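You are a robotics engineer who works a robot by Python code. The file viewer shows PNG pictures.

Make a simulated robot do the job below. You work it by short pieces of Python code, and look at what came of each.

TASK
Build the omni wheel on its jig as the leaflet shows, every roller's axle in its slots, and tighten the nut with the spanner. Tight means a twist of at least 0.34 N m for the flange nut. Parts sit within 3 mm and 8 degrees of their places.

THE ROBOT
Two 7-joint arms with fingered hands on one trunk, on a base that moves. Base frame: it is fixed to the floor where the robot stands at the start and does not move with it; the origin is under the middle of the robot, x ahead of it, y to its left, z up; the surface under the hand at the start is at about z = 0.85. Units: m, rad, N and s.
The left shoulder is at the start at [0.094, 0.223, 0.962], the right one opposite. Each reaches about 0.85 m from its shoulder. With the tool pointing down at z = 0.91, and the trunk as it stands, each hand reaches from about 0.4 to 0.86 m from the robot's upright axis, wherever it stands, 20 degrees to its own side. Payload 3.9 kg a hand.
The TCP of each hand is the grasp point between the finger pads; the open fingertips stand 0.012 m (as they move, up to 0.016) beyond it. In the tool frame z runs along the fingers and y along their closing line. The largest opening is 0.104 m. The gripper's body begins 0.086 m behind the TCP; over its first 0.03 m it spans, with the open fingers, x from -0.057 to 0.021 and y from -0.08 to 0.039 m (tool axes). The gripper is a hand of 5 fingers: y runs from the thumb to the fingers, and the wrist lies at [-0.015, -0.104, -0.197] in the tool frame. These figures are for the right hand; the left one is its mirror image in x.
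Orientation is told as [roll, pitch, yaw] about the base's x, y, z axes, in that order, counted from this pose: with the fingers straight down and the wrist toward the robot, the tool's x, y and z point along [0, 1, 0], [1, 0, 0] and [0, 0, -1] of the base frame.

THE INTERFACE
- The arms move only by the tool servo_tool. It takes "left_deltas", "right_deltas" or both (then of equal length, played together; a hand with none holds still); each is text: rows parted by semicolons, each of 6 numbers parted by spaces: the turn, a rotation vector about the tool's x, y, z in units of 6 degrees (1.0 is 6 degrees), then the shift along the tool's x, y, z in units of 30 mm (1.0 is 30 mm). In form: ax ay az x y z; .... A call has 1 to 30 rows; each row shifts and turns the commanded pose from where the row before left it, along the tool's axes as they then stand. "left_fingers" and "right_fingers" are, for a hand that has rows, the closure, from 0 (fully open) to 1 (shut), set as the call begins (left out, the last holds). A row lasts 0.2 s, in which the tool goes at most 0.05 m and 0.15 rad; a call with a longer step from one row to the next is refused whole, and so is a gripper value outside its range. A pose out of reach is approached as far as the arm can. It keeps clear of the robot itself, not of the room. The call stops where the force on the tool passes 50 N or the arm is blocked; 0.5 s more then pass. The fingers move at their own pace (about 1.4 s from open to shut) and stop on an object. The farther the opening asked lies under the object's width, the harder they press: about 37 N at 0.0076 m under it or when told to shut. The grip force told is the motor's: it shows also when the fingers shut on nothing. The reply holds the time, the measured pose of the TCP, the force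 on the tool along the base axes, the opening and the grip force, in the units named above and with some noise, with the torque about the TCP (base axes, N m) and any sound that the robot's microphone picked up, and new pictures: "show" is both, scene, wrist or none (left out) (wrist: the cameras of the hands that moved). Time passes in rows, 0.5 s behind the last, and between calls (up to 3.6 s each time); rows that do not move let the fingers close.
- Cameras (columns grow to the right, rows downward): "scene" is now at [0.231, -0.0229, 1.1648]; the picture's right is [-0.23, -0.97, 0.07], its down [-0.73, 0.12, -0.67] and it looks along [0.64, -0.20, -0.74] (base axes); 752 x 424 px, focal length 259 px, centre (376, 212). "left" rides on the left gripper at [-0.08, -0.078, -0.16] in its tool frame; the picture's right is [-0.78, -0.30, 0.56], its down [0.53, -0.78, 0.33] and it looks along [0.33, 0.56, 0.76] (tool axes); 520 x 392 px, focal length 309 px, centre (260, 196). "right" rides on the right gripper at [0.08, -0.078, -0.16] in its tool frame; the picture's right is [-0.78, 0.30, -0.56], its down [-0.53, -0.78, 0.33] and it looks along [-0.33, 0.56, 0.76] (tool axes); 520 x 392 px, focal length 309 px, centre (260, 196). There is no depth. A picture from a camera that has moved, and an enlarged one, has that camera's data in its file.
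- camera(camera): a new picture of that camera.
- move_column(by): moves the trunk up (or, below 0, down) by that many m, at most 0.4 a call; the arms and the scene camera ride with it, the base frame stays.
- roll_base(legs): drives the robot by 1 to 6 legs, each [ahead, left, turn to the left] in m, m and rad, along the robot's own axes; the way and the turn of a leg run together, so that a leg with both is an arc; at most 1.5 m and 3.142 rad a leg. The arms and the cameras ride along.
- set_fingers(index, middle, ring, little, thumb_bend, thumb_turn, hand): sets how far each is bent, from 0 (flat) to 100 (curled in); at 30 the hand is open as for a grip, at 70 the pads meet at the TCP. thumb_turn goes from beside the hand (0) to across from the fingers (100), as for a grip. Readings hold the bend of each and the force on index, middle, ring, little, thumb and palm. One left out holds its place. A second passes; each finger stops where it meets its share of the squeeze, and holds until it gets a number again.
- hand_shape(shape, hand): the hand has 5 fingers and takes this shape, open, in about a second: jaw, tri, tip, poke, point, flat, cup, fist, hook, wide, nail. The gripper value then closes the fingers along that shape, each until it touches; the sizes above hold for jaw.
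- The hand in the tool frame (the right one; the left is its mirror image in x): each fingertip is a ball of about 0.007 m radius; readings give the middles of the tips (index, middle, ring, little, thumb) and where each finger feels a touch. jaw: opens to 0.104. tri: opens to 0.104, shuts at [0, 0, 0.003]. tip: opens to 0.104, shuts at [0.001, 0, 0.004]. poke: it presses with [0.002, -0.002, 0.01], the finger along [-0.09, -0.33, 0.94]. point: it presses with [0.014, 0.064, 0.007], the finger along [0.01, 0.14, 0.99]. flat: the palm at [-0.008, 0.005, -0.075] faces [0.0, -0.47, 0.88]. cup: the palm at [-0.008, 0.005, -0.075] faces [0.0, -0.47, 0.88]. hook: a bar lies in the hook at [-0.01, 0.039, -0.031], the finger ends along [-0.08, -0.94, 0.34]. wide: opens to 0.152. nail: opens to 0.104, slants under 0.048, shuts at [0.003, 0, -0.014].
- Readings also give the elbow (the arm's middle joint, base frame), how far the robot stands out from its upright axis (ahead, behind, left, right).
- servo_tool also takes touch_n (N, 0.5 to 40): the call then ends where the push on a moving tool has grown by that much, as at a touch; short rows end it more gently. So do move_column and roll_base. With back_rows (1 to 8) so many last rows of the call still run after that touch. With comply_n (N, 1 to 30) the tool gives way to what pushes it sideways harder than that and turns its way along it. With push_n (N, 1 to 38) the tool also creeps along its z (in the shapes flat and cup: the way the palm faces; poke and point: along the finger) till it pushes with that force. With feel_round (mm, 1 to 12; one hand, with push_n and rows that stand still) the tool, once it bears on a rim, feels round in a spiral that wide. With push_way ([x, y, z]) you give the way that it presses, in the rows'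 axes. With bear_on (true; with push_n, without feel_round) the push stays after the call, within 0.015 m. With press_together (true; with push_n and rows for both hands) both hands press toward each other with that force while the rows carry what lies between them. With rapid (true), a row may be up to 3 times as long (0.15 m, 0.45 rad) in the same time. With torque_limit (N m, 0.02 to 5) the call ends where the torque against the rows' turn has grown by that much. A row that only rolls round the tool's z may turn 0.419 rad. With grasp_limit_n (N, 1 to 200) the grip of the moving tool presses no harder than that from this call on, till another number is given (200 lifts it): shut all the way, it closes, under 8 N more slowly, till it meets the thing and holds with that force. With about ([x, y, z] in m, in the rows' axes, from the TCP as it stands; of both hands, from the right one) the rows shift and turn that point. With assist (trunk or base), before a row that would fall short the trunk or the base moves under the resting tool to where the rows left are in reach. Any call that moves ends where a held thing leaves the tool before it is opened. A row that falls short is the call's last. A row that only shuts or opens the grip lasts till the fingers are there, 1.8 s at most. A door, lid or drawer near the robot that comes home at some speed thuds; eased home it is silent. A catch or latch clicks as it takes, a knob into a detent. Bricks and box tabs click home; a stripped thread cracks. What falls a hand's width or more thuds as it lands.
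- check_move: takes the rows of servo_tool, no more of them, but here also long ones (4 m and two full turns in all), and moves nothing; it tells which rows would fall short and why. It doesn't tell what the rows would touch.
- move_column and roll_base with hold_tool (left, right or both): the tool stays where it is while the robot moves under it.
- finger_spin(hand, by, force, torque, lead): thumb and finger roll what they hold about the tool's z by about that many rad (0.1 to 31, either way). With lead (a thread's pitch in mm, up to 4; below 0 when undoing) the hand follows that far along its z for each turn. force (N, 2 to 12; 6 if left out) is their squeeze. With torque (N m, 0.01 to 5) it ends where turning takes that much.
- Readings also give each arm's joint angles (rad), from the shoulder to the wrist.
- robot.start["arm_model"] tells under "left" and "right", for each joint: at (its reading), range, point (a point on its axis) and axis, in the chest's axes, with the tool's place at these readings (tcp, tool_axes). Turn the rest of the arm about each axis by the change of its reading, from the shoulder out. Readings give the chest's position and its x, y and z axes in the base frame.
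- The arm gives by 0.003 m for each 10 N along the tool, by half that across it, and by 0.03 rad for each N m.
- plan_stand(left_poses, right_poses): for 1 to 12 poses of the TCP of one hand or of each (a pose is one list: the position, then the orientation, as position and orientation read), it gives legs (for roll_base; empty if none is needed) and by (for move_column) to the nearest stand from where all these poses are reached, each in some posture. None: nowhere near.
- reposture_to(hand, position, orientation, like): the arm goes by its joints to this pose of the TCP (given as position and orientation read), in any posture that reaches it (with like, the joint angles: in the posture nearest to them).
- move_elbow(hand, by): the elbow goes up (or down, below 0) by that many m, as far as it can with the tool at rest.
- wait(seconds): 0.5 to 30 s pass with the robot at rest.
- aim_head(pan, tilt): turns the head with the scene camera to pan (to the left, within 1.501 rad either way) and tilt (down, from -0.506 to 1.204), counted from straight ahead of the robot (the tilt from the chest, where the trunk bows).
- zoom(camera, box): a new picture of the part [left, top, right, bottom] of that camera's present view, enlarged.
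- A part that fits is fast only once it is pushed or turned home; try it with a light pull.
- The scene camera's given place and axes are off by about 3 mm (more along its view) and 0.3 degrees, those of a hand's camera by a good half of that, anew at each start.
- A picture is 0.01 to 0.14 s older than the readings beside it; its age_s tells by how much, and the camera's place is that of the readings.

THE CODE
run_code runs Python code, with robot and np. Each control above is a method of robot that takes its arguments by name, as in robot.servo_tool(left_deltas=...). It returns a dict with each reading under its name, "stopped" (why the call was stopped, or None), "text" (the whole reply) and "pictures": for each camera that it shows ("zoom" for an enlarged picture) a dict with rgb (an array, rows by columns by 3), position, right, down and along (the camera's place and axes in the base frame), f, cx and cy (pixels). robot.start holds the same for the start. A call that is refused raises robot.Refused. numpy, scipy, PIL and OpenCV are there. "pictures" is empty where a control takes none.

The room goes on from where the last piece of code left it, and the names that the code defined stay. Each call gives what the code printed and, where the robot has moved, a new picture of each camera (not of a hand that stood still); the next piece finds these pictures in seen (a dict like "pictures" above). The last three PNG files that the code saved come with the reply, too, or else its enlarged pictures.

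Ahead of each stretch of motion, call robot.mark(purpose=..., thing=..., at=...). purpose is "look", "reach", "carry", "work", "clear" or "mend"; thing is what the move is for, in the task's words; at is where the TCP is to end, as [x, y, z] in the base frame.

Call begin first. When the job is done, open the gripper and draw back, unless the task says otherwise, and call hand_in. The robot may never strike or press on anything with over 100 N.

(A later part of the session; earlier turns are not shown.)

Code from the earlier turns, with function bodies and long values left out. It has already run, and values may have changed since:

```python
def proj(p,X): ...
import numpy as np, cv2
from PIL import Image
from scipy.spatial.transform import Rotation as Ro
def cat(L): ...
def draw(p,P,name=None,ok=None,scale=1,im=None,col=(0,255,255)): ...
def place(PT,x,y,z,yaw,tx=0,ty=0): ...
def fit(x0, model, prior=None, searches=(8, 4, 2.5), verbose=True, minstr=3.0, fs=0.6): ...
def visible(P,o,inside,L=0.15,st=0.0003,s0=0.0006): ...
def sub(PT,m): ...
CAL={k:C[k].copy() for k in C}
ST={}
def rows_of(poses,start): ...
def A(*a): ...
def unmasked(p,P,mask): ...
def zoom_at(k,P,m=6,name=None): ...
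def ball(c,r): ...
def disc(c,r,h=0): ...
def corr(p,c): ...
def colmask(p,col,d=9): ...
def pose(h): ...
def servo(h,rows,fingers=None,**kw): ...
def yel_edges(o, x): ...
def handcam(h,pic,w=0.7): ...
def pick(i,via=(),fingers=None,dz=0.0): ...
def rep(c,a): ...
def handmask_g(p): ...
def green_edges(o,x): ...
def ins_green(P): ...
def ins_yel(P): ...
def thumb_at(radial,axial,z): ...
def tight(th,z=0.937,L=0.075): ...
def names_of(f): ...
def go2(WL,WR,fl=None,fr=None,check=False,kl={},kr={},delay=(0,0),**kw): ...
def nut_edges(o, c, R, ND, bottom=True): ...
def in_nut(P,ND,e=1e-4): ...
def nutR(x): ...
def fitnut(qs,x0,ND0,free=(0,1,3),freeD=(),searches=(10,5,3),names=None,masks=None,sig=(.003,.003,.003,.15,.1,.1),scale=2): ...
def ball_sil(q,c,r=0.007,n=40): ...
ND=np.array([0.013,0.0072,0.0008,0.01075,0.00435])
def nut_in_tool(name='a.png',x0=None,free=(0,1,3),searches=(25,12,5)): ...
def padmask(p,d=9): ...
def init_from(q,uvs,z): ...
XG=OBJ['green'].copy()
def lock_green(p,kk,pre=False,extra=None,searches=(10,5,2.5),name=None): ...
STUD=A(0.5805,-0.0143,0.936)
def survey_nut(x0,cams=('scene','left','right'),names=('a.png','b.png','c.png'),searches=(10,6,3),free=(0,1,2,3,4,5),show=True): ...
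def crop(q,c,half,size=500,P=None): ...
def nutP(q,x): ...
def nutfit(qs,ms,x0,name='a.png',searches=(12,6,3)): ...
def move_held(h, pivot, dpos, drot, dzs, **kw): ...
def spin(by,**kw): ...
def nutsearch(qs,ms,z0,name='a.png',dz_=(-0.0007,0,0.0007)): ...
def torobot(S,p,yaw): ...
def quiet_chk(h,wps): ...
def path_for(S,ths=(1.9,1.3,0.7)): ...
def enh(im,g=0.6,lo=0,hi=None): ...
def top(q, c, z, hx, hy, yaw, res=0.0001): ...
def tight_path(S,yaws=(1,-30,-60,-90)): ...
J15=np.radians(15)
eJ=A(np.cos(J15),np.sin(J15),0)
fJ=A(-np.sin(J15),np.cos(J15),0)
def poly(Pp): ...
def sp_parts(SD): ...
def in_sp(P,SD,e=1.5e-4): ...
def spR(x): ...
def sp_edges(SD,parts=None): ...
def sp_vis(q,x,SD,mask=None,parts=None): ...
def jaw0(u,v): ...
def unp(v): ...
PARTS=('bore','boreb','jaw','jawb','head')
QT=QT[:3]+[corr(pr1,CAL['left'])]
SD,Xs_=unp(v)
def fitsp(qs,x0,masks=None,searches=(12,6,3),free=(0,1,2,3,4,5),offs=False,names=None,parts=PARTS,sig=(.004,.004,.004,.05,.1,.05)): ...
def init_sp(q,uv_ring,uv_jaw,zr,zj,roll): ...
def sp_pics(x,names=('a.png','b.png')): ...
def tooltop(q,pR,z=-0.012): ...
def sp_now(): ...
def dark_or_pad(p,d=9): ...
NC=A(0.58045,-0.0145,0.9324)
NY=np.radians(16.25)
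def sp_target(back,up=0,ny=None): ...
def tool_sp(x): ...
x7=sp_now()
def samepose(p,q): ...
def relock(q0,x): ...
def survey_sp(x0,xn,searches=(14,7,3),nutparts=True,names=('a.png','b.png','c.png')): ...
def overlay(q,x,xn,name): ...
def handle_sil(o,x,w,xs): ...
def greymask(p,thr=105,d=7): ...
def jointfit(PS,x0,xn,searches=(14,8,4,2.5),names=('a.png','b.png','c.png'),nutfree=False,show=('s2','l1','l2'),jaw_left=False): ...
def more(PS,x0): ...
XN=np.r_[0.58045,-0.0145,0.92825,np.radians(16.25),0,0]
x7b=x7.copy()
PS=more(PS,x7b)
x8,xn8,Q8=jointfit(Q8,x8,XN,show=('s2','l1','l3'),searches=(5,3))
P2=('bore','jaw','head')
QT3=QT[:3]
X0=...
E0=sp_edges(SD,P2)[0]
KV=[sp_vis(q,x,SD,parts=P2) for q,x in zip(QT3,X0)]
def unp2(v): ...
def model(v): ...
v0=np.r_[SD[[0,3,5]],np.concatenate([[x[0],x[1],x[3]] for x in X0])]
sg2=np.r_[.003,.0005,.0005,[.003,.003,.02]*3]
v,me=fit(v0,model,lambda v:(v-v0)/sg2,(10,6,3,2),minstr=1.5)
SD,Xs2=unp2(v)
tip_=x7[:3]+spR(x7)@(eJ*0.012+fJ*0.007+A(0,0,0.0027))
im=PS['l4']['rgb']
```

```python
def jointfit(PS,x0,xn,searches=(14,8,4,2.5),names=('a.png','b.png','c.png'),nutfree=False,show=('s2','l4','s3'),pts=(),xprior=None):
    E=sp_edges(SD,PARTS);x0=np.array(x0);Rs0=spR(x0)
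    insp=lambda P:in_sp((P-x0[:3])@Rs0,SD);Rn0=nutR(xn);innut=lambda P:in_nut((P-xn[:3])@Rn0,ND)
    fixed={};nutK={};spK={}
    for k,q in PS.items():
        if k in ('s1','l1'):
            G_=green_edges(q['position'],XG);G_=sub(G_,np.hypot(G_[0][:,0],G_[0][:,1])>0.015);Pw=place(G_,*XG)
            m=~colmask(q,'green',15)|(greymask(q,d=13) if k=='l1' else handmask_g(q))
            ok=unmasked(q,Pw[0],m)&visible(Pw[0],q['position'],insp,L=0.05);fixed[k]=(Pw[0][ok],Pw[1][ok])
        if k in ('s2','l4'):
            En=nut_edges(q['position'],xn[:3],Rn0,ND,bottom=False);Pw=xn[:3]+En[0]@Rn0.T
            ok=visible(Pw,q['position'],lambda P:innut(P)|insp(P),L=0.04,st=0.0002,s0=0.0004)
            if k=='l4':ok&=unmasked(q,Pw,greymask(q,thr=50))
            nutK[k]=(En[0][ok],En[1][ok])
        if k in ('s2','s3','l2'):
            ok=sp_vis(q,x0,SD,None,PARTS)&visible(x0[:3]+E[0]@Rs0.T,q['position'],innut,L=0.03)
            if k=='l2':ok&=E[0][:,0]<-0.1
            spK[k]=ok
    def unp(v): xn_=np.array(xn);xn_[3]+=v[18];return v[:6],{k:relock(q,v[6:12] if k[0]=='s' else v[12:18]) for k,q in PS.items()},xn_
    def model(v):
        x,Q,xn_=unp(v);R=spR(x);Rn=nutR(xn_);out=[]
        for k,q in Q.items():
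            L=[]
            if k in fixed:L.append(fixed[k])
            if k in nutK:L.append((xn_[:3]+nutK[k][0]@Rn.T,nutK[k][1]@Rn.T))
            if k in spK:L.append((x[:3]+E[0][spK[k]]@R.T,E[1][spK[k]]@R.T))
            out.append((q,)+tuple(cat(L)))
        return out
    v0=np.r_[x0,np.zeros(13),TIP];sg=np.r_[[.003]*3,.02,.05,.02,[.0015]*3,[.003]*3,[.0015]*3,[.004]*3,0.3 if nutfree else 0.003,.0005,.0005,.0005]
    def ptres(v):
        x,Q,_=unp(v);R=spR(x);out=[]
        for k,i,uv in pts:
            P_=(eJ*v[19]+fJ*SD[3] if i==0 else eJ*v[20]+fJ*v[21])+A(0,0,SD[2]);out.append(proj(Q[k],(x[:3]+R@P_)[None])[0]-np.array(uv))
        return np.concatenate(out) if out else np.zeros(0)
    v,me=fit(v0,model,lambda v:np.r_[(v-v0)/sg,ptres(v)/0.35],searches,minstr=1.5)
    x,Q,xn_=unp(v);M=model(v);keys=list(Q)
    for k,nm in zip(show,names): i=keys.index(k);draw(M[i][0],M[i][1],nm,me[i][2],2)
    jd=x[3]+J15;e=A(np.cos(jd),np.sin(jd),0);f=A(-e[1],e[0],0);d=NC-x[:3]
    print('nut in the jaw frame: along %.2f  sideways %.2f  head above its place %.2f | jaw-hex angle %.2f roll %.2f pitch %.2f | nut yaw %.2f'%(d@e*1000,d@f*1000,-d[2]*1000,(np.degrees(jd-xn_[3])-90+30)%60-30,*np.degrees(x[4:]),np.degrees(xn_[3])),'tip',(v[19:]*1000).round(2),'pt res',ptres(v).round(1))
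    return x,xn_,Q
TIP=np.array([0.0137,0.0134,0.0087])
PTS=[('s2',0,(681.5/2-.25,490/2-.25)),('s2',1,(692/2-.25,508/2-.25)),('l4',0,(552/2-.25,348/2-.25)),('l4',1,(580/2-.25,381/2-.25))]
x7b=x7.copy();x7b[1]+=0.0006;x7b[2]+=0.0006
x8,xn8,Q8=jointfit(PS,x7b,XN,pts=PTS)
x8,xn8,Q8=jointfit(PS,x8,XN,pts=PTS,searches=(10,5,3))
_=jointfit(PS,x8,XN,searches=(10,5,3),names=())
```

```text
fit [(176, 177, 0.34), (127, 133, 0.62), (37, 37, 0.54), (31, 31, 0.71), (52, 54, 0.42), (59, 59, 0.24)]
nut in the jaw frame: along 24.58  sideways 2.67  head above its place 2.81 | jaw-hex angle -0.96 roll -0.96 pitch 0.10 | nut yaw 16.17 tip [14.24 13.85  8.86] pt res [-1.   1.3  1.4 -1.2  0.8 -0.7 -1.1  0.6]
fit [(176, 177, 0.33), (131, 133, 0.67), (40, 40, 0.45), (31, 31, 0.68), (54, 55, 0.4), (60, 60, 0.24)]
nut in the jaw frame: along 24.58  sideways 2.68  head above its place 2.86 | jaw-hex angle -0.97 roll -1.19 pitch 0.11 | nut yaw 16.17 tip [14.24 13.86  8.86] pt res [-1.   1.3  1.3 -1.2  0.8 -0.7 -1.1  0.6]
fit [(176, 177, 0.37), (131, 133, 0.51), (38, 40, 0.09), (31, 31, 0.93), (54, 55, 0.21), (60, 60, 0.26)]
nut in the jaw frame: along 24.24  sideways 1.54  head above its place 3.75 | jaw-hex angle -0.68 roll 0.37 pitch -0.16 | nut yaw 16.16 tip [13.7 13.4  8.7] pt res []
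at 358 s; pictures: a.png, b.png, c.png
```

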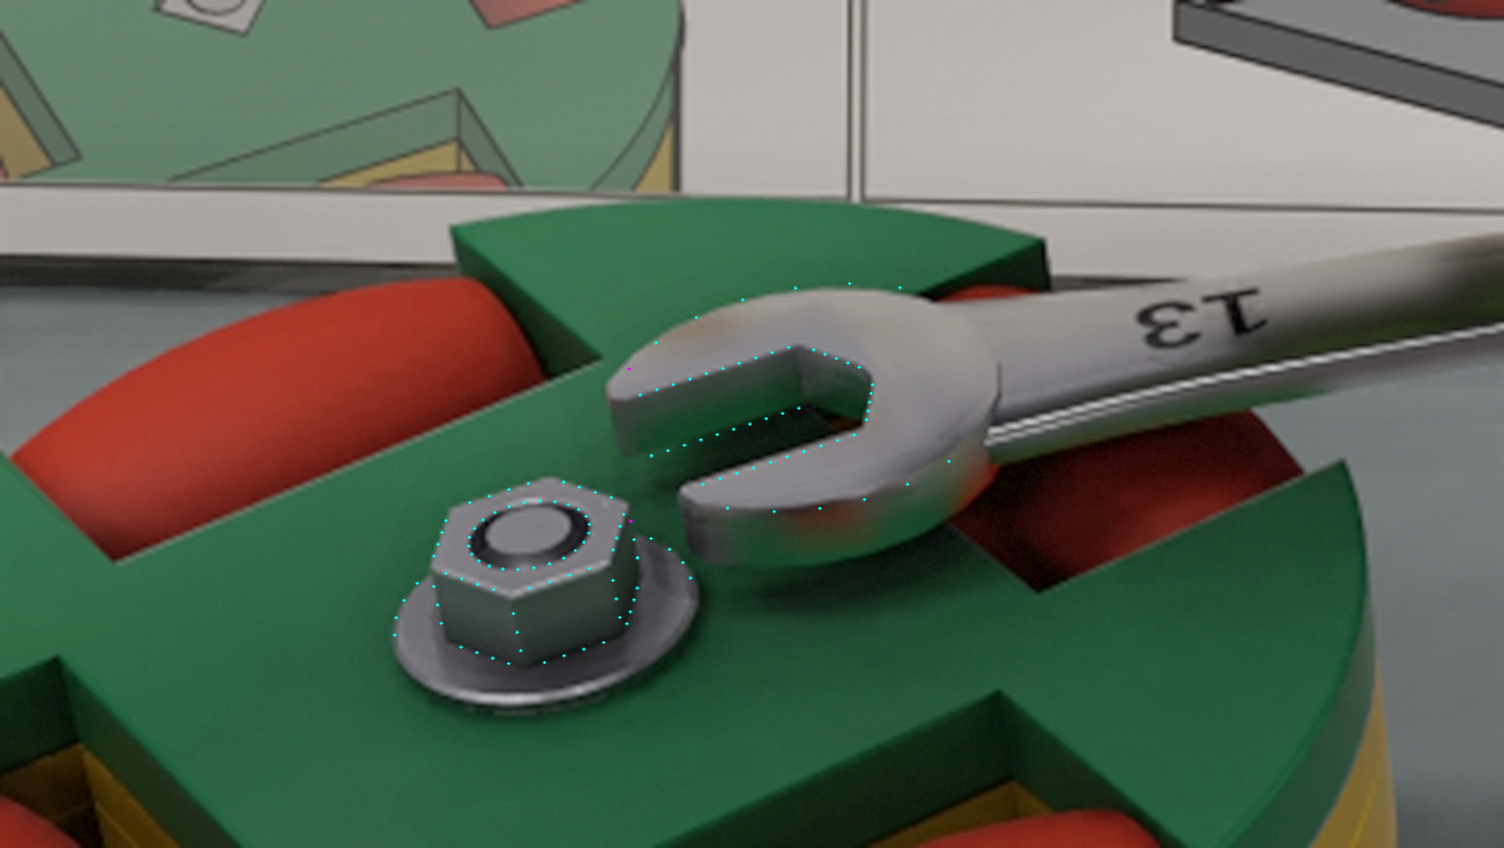

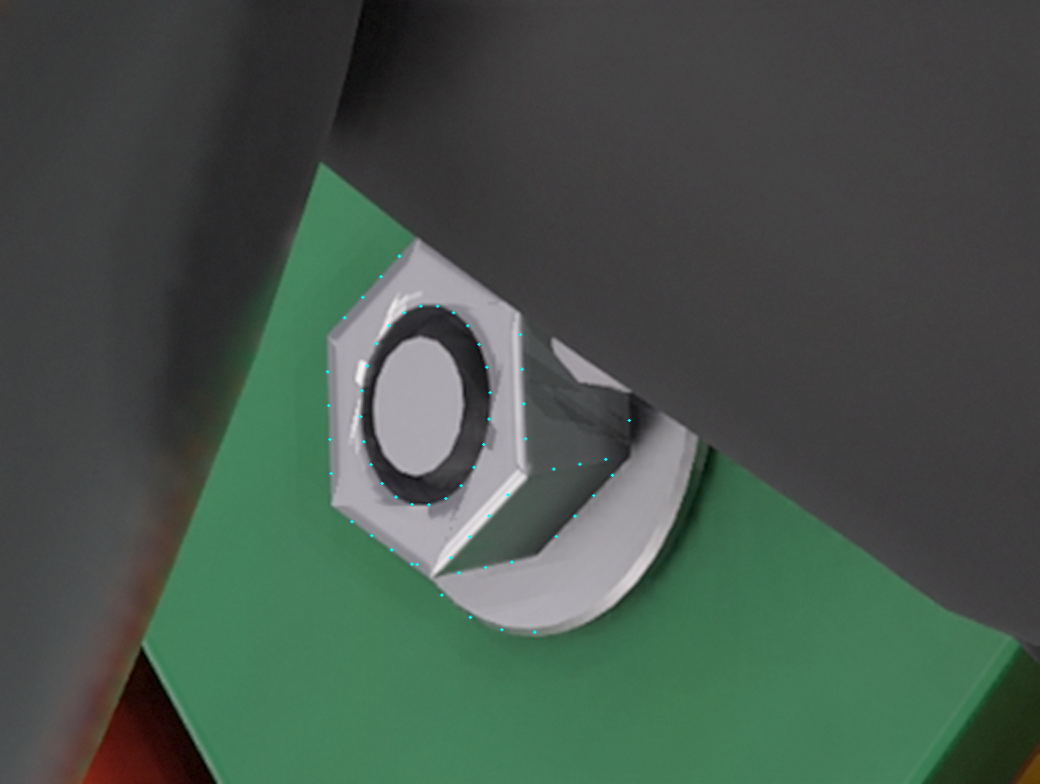

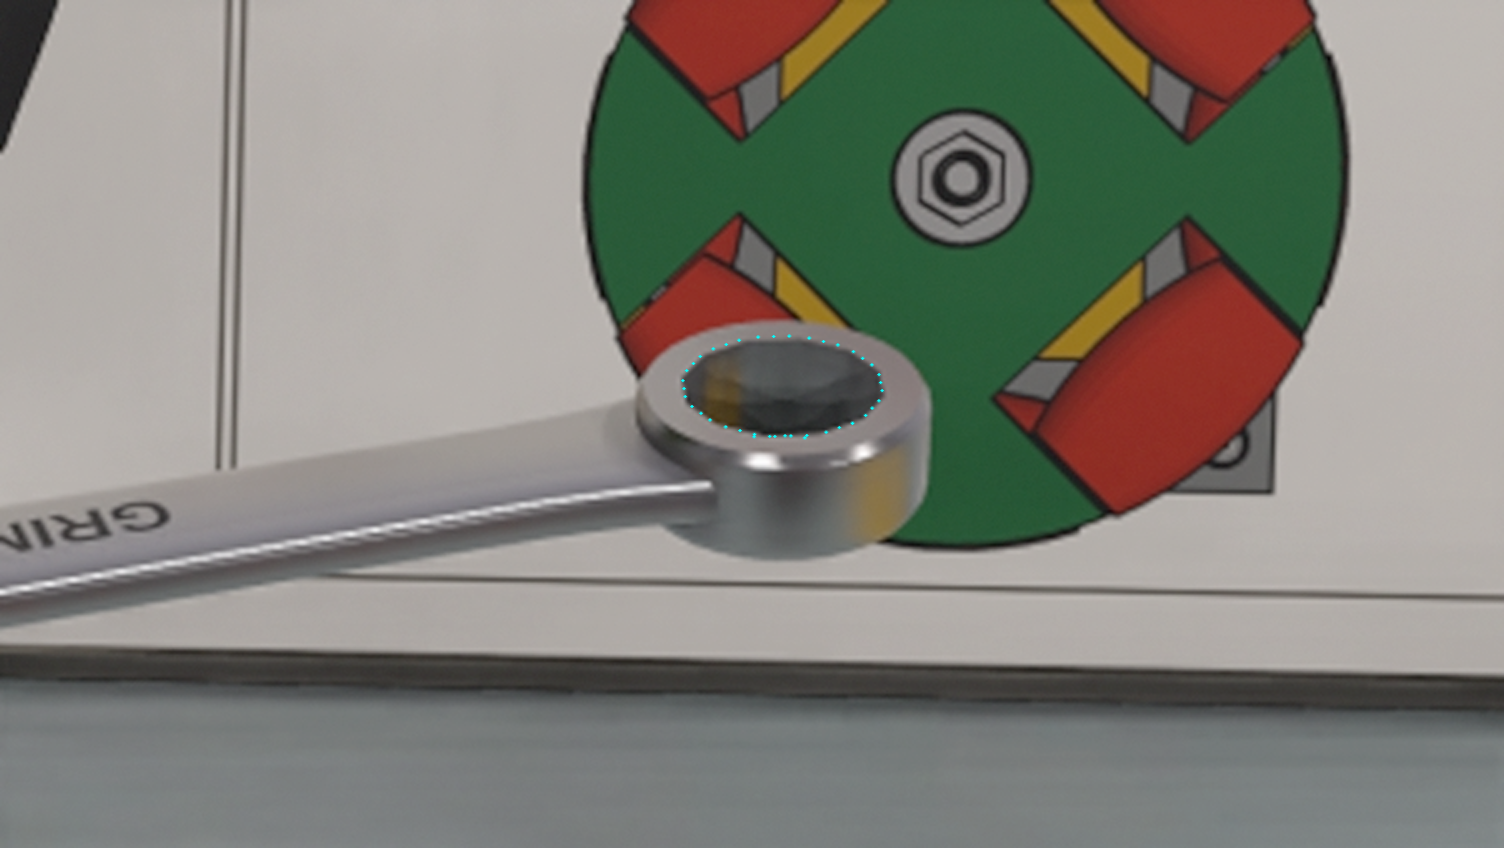

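```python
def sp_rel(x):
    p,R=pose('left');return (R.T@(x[:3]-p),R.T@spR(x))
x8[4]=np.radians(-0.5);GS=sp_rel(x8)
def sp_move(xs,**kw):
    return servo('left',rows_of([tool_sp(x) for x in xs],pose('left')),**kw)
jd=NY+np.pi/2;eN=A(np.cos(jd),np.sin(jd),0)
tgt1=sp_target(0.0245-0.0043-0.003,0.0001);tgt1[3]-=np.radians(0.3)
xs=[x8+(tgt1-x8)*f for f in (0.35,0.7,0.9,1.0)]
robot.mark(purpose='carry',thing='spanner onto the flange nut',at=list(tool_sp(sp_target(0))[0]))
r=sp_move(xs,touch_n=2)
def look_sp(x0):
    PS=survey_sp(x0,XN);tip_=x0[:3]+spR(x0)@(eJ*0.012+fJ*0.007+A(0,0,0.0027))
    PS['l4']=samepose(zoom_at('left',ball((tip_+STUD)/2-A(0,0,0.002),0.016),3),PS['l1']);return PS
x9=sp_now();PS=look_sp(x9)
for k_,nm in (('s2','a.png'),('l4','b.png')): Image.fromarray(PS[k_]['rgb']).resize((PS[k_]['rgb'].shape[1]*2,PS[k_]['rgb'].shape[0]*2),Image.BICUBIC).save(nm)
```

```text
left t 359.0 pos [ 0.5883 -0.1032  0.9237] ori [0.002 0.14  0.026] F [-1.  -0.8 -0.3] T [-0.02 -0.03  0.01] w 0.0055 gf 5.1 ff [5.1 0.  0.  0.  8.1 0.1] stop None
    ['left_touch: [[-0.002, 0.0038, -0.0102], -, -, -, [-0.0016, -0.0092, -0.0079]]']
at 359 s; pictures: scene, a.png, b.png
```

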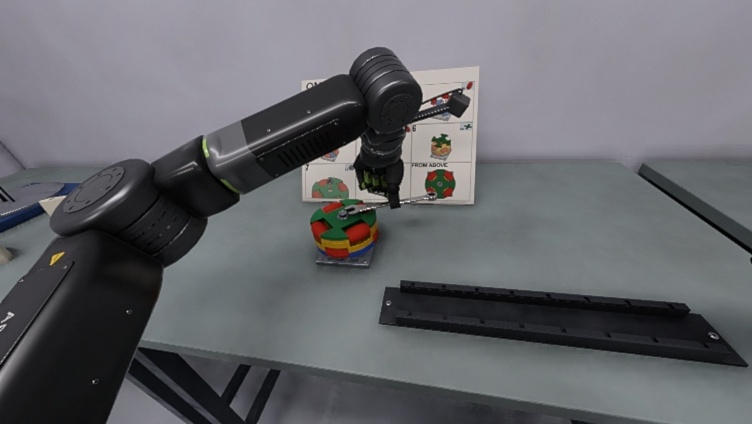

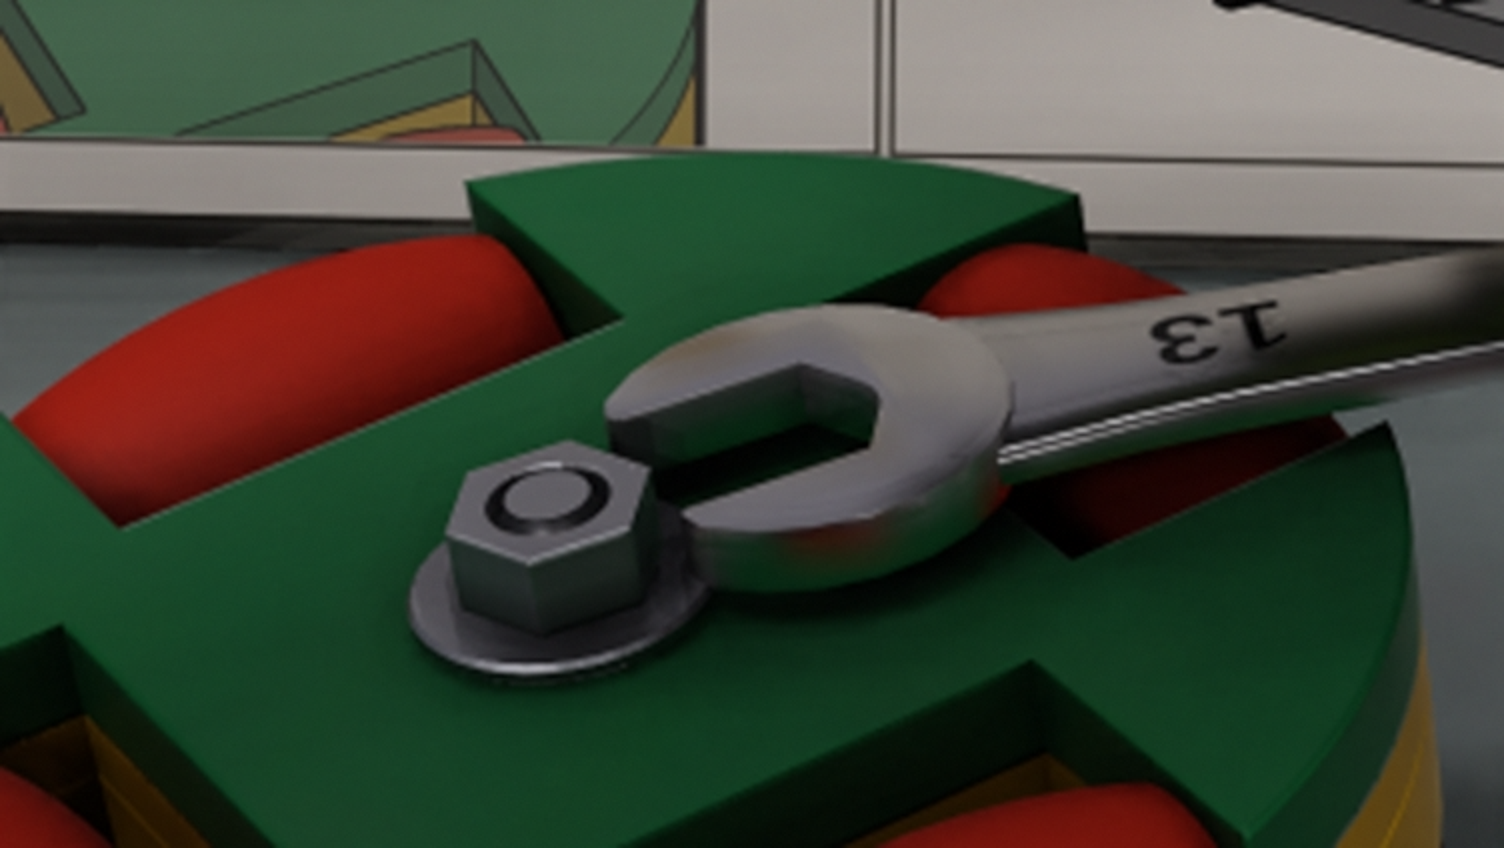

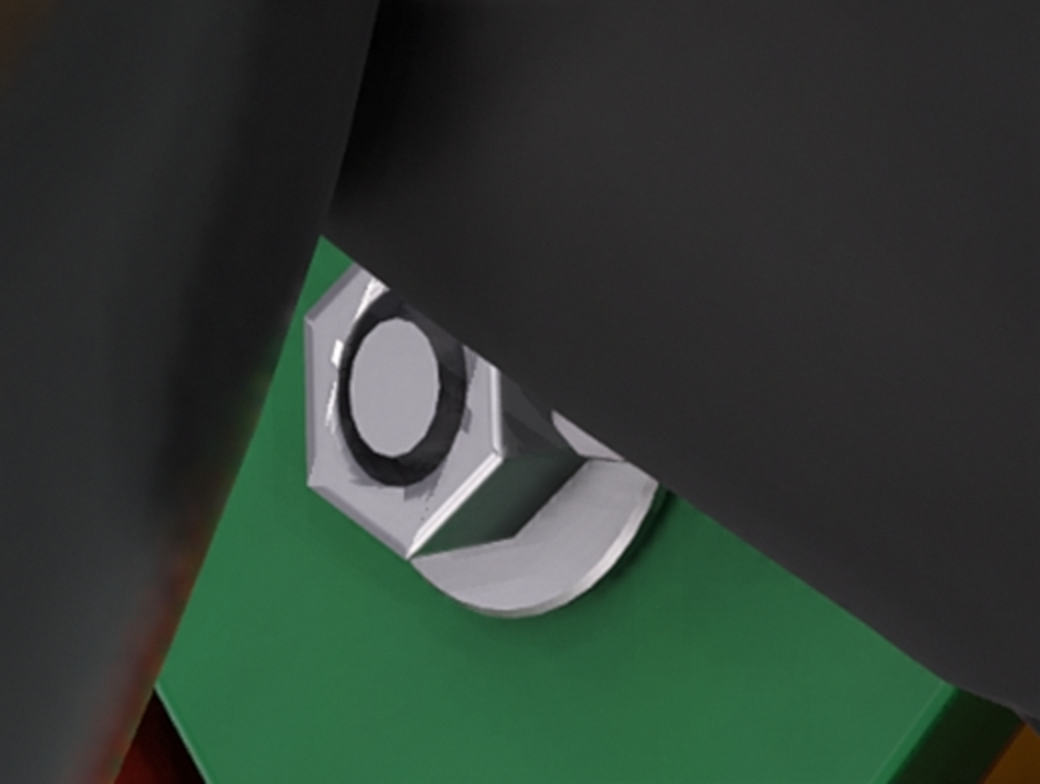

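```python
TIP=np.array([0.01424,0.01386,0.00886])
h2=lambda u,v:(u/2-.25,v/2-.25)
PTS=[('s2',0,h2(684,513)),('s2',1,h2(695,530)),('l4',0,h2(552,420)),('l4',1,h2(580,454))]
x10,xn10,Q10=jointfit(PS,x9,XN,pts=PTS)
x10,xn10,Q10=jointfit(PS,x10,XN,pts=PTS,searches=(10,5,3))
_=jointfit(PS,x10,XN,searches=(10,5,3),names=())
```

```text
fit [(179, 180, 0.27), (124, 129, 0.71), (38, 38, 0.53), (30, 30, 0.69), (52, 55, 0.53), (47, 48, 0.33)]
nut in the jaw frame: along 21.56  sideways -0.38  head above its place 0.43 | jaw-hex angle -0.09 roll -0.09 pitch -0.10 | nut yaw 16.24 tip [14.22 13.85  8.88] pt res [-1.1  0.9  1.3 -0.9  0.9 -0.6 -1.2  0.5]
fit [(180, 180, 0.3), (129, 131, 0.76), (38, 38, 0.55), (30, 30, 0.68), (52, 55, 0.52), (47, 48, 0.33)]
nut in the jaw frame: along 21.56  sideways -0.38  head above its place 0.43 | jaw-hex angle -0.09 roll -0.11 pitch -0.10 | nut yaw 16.24 tip [14.22 13.85  8.88] pt res [-1.1  0.9  1.3 -0.9  0.9 -0.6 -1.2  0.5]
fit [(180, 180, 0.33), (129, 131, 0.59), (37, 38, 0.13), (30, 30, 0.92), (52, 55, 0.22), (47, 48, 0.33)]
nut in the jaw frame: along 21.26  sideways -1.21  head above its place 1.18 | jaw-hex angle 0.11 roll 0.91 pitch -0.31 | nut yaw 16.24 tip [14.24 13.86  8.86] pt res []
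at 359 s; pictures: a.png, b.png, c.png
```

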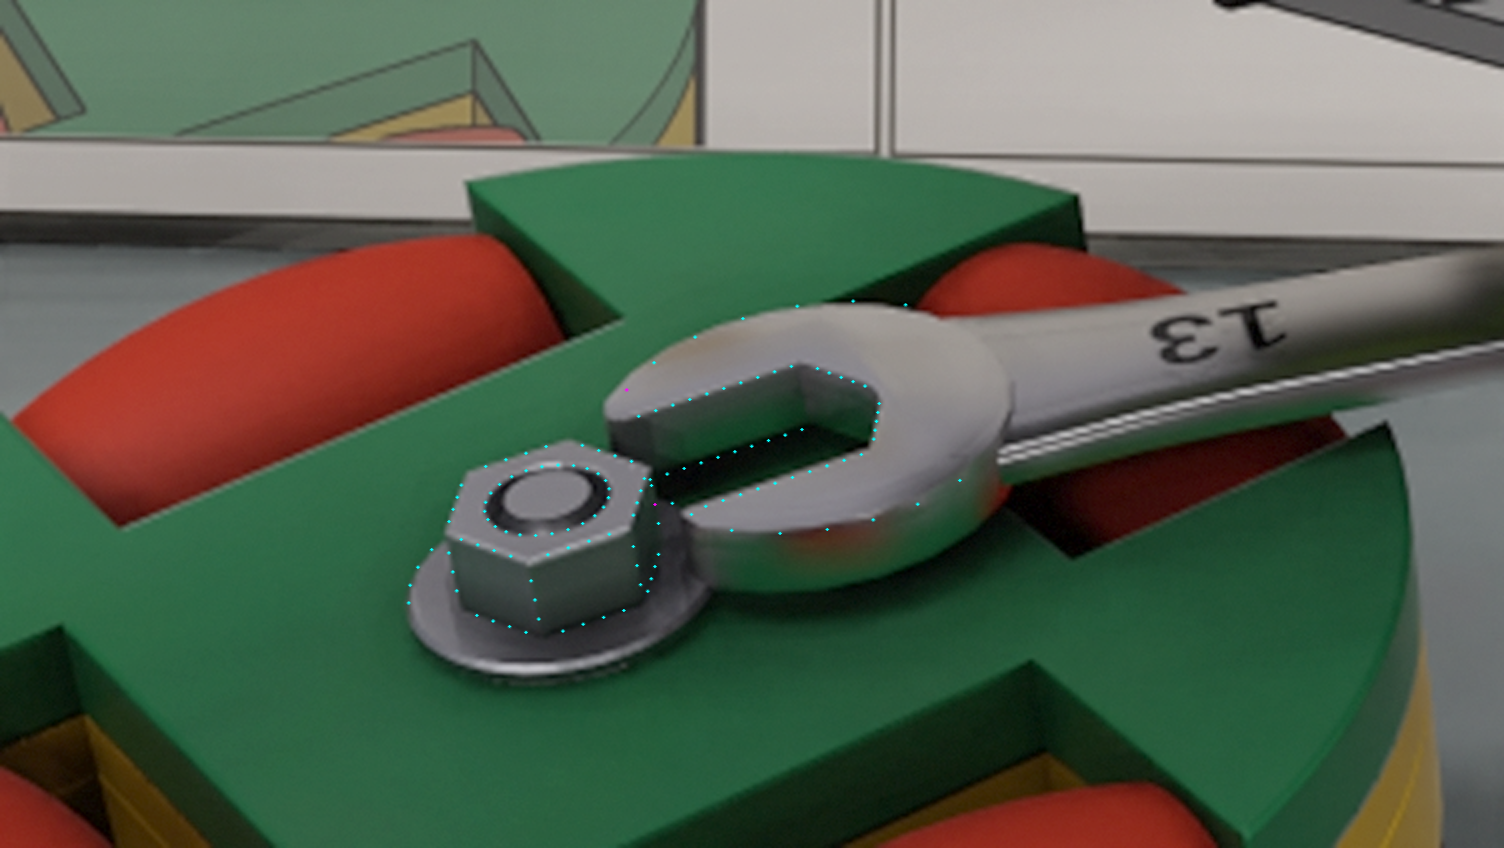

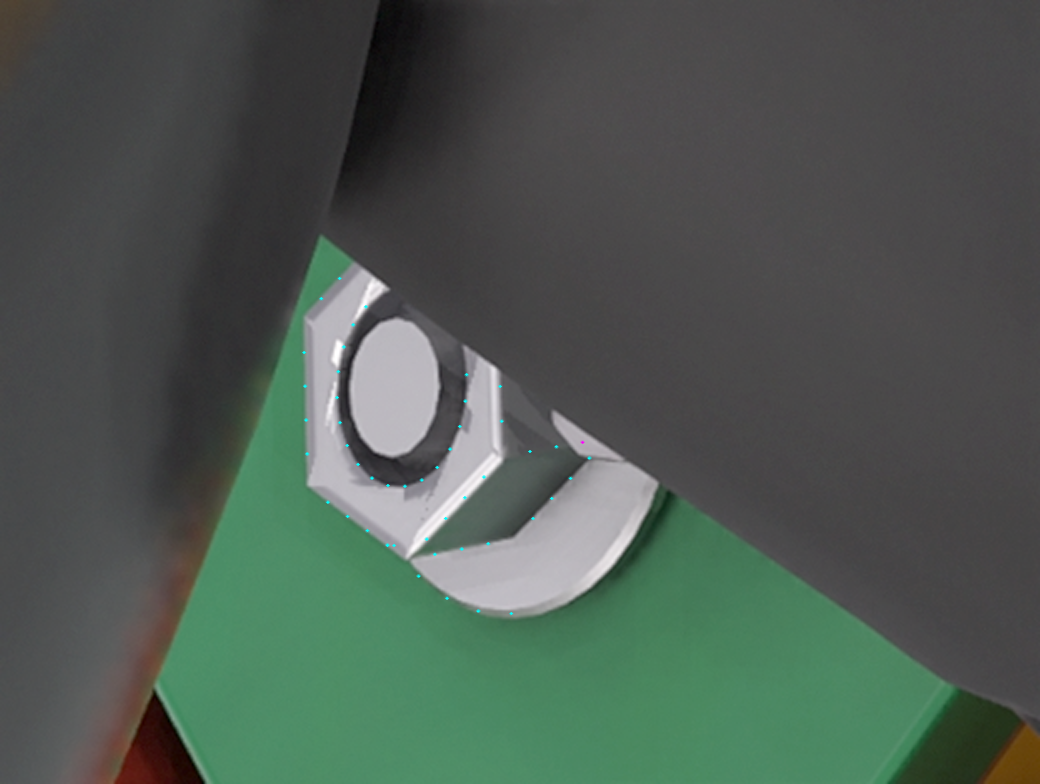

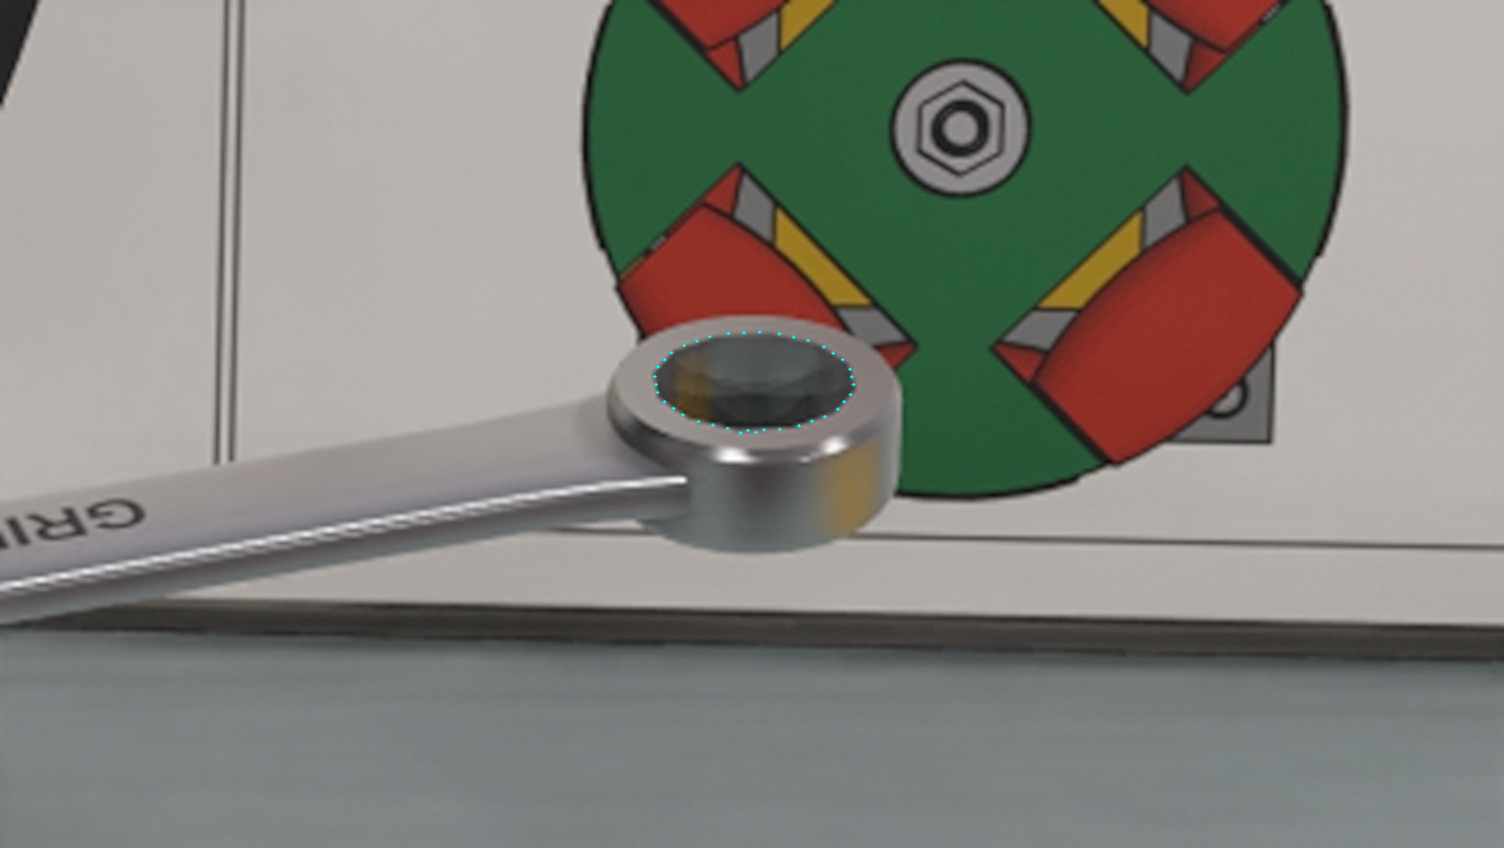

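```python
x10[:3]+= -0.0001*A(-eN[1],eN[0],0)*-1+A(0,0,0.0001)
GS=sp_rel(x10)
al=21.5;xs=[]
for i,d in enumerate((1.2,1.2,1.2,1.3,1.6,2.2,2.6,2.6,1.7,1.0)):
    al-=d;t=sp_target((al-4.3)/1000,0.0001);t[3]-=np.radians(0.2)
    if i==0:t=(t+x10+np.r_[eN*0.0012,0,0,0])/2
    xs.append(t)
r=sp_move(xs,touch_n=2.5)
x11=sp_now();PS=survey_sp(x11,XN);del PS['l1']
x11,xn11,Q11=jointfit(PS,x11,XN,show=('s2','l2'))
```

```text
left t 361.4 pos [ 0.5839 -0.0891  0.9227] ori [0.002 0.138 0.026] F [-0.1 -0.5 -0.9] T [-0.01  0.01  0.02] w 0.0054 gf 4.8 ff [4.7 0.  0.  0.  4.5 0. ] stop None
    ['left_touch: [[-0.0015, 0.0039, -0.0091], -, -, -, [0.0012, -0.0092, -0.0069]]']
fit [(173, 174, 0.28), (87, 100, 0.44), (25, 40, 1.06), (51, 55, 0.14)]
nut in the jaw frame: along 5.46  sideways -0.91  head above its place 2.17 | jaw-hex angle 0.39 roll -1.51 pitch -1.72 | nut yaw 16.24 tip [14.24 13.86  8.86] pt res []
at 361 s; pictures: scene, left, a.png, b.png
```

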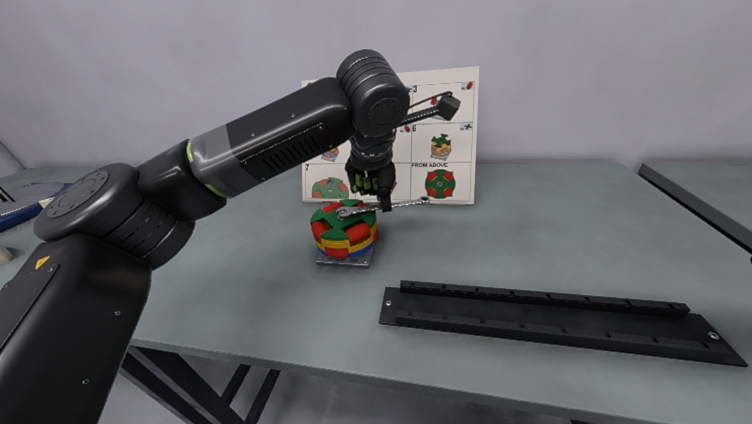

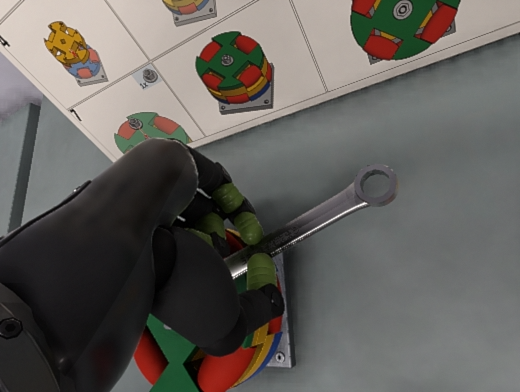

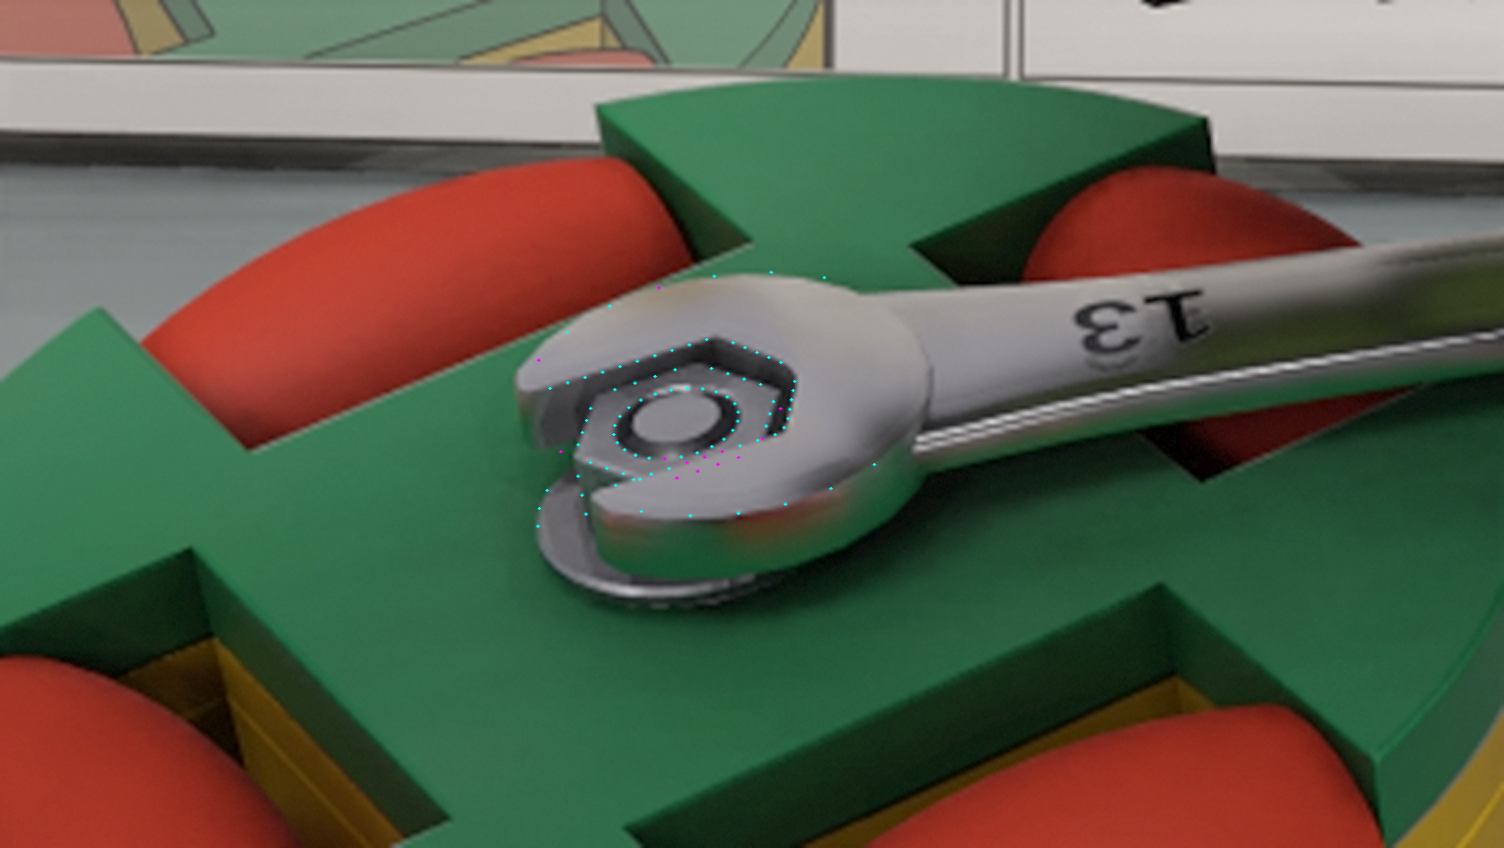

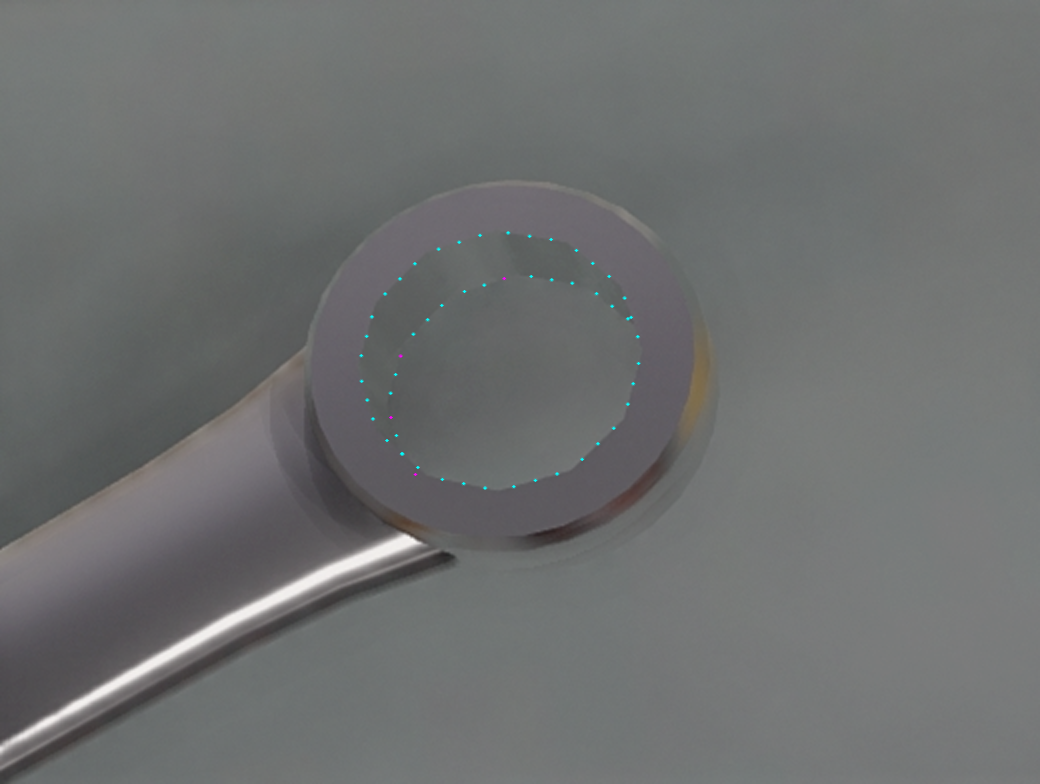

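```python
PS=survey_sp(x11,XN);del PS['l1']
x11b=x11.copy();x11b[2]-=0.0005;x11b[0]+=0.0008;x11b[5]=np.radians(-1.4)
x11,xn11,Q11=jointfit(PS,x11b,XN,show=('s2','s3'),searches=(20,12,6,3))
p_,R_=pose('left');Rs=spR(x11)
print('ring z',(x11[:3]+Rs@A(-SD[0],0,0))[2],'grip z',(x11[:3]+Rs@A(-0.072,0,0))[2],'in tool',R_.T@(x11[:3]+Rs@A(-0.072,0,0)-p_)*1000)
Rs=spR(x10);print('before: ring z',(x10[:3]+Rs@A(-SD[0],0,0))[2],'grip z',(x10[:3]+Rs@A(-0.072,0,0))[2],(GS[0]+GS[1]@A(-0.072,0,0))*1000)
pf=zoom_at('scene',ball(p_+A(0,0,0.012),0.035),3,'c.png');print(ST['left_fingertips'])
```

```text
fit [(176, 176, 0.32), (94, 98, 0.47), (41, 41, 0.1), (32, 55, 0.62)]
nut in the jaw frame: along 5.30  sideways -1.28  head above its place 2.38 | jaw-hex angle -0.04 roll -1.52 pitch -2.21 | nut yaw 16.24 tip [14.24 13.86  8.86] pt res []
ring z 0.9291138943863192 grip z 0.9320010333394415 in tool [-3.8267 -2.7522 -8.7499]
before: ring z 0.932678761144909 grip z 0.9328090306925967 [-3.5354 -1.7845 -9.3046]
[[-0.0026, 0.0084, -0.0127], [0.0079, -0.0017, -0.0569], [0.0257, -0.0056, -0.0636], [0.0362, -0.0057, -0.069], [-0.0034, -0.0144, -0.014]]
at 361 s; pictures: a.png, b.png, c.png
```

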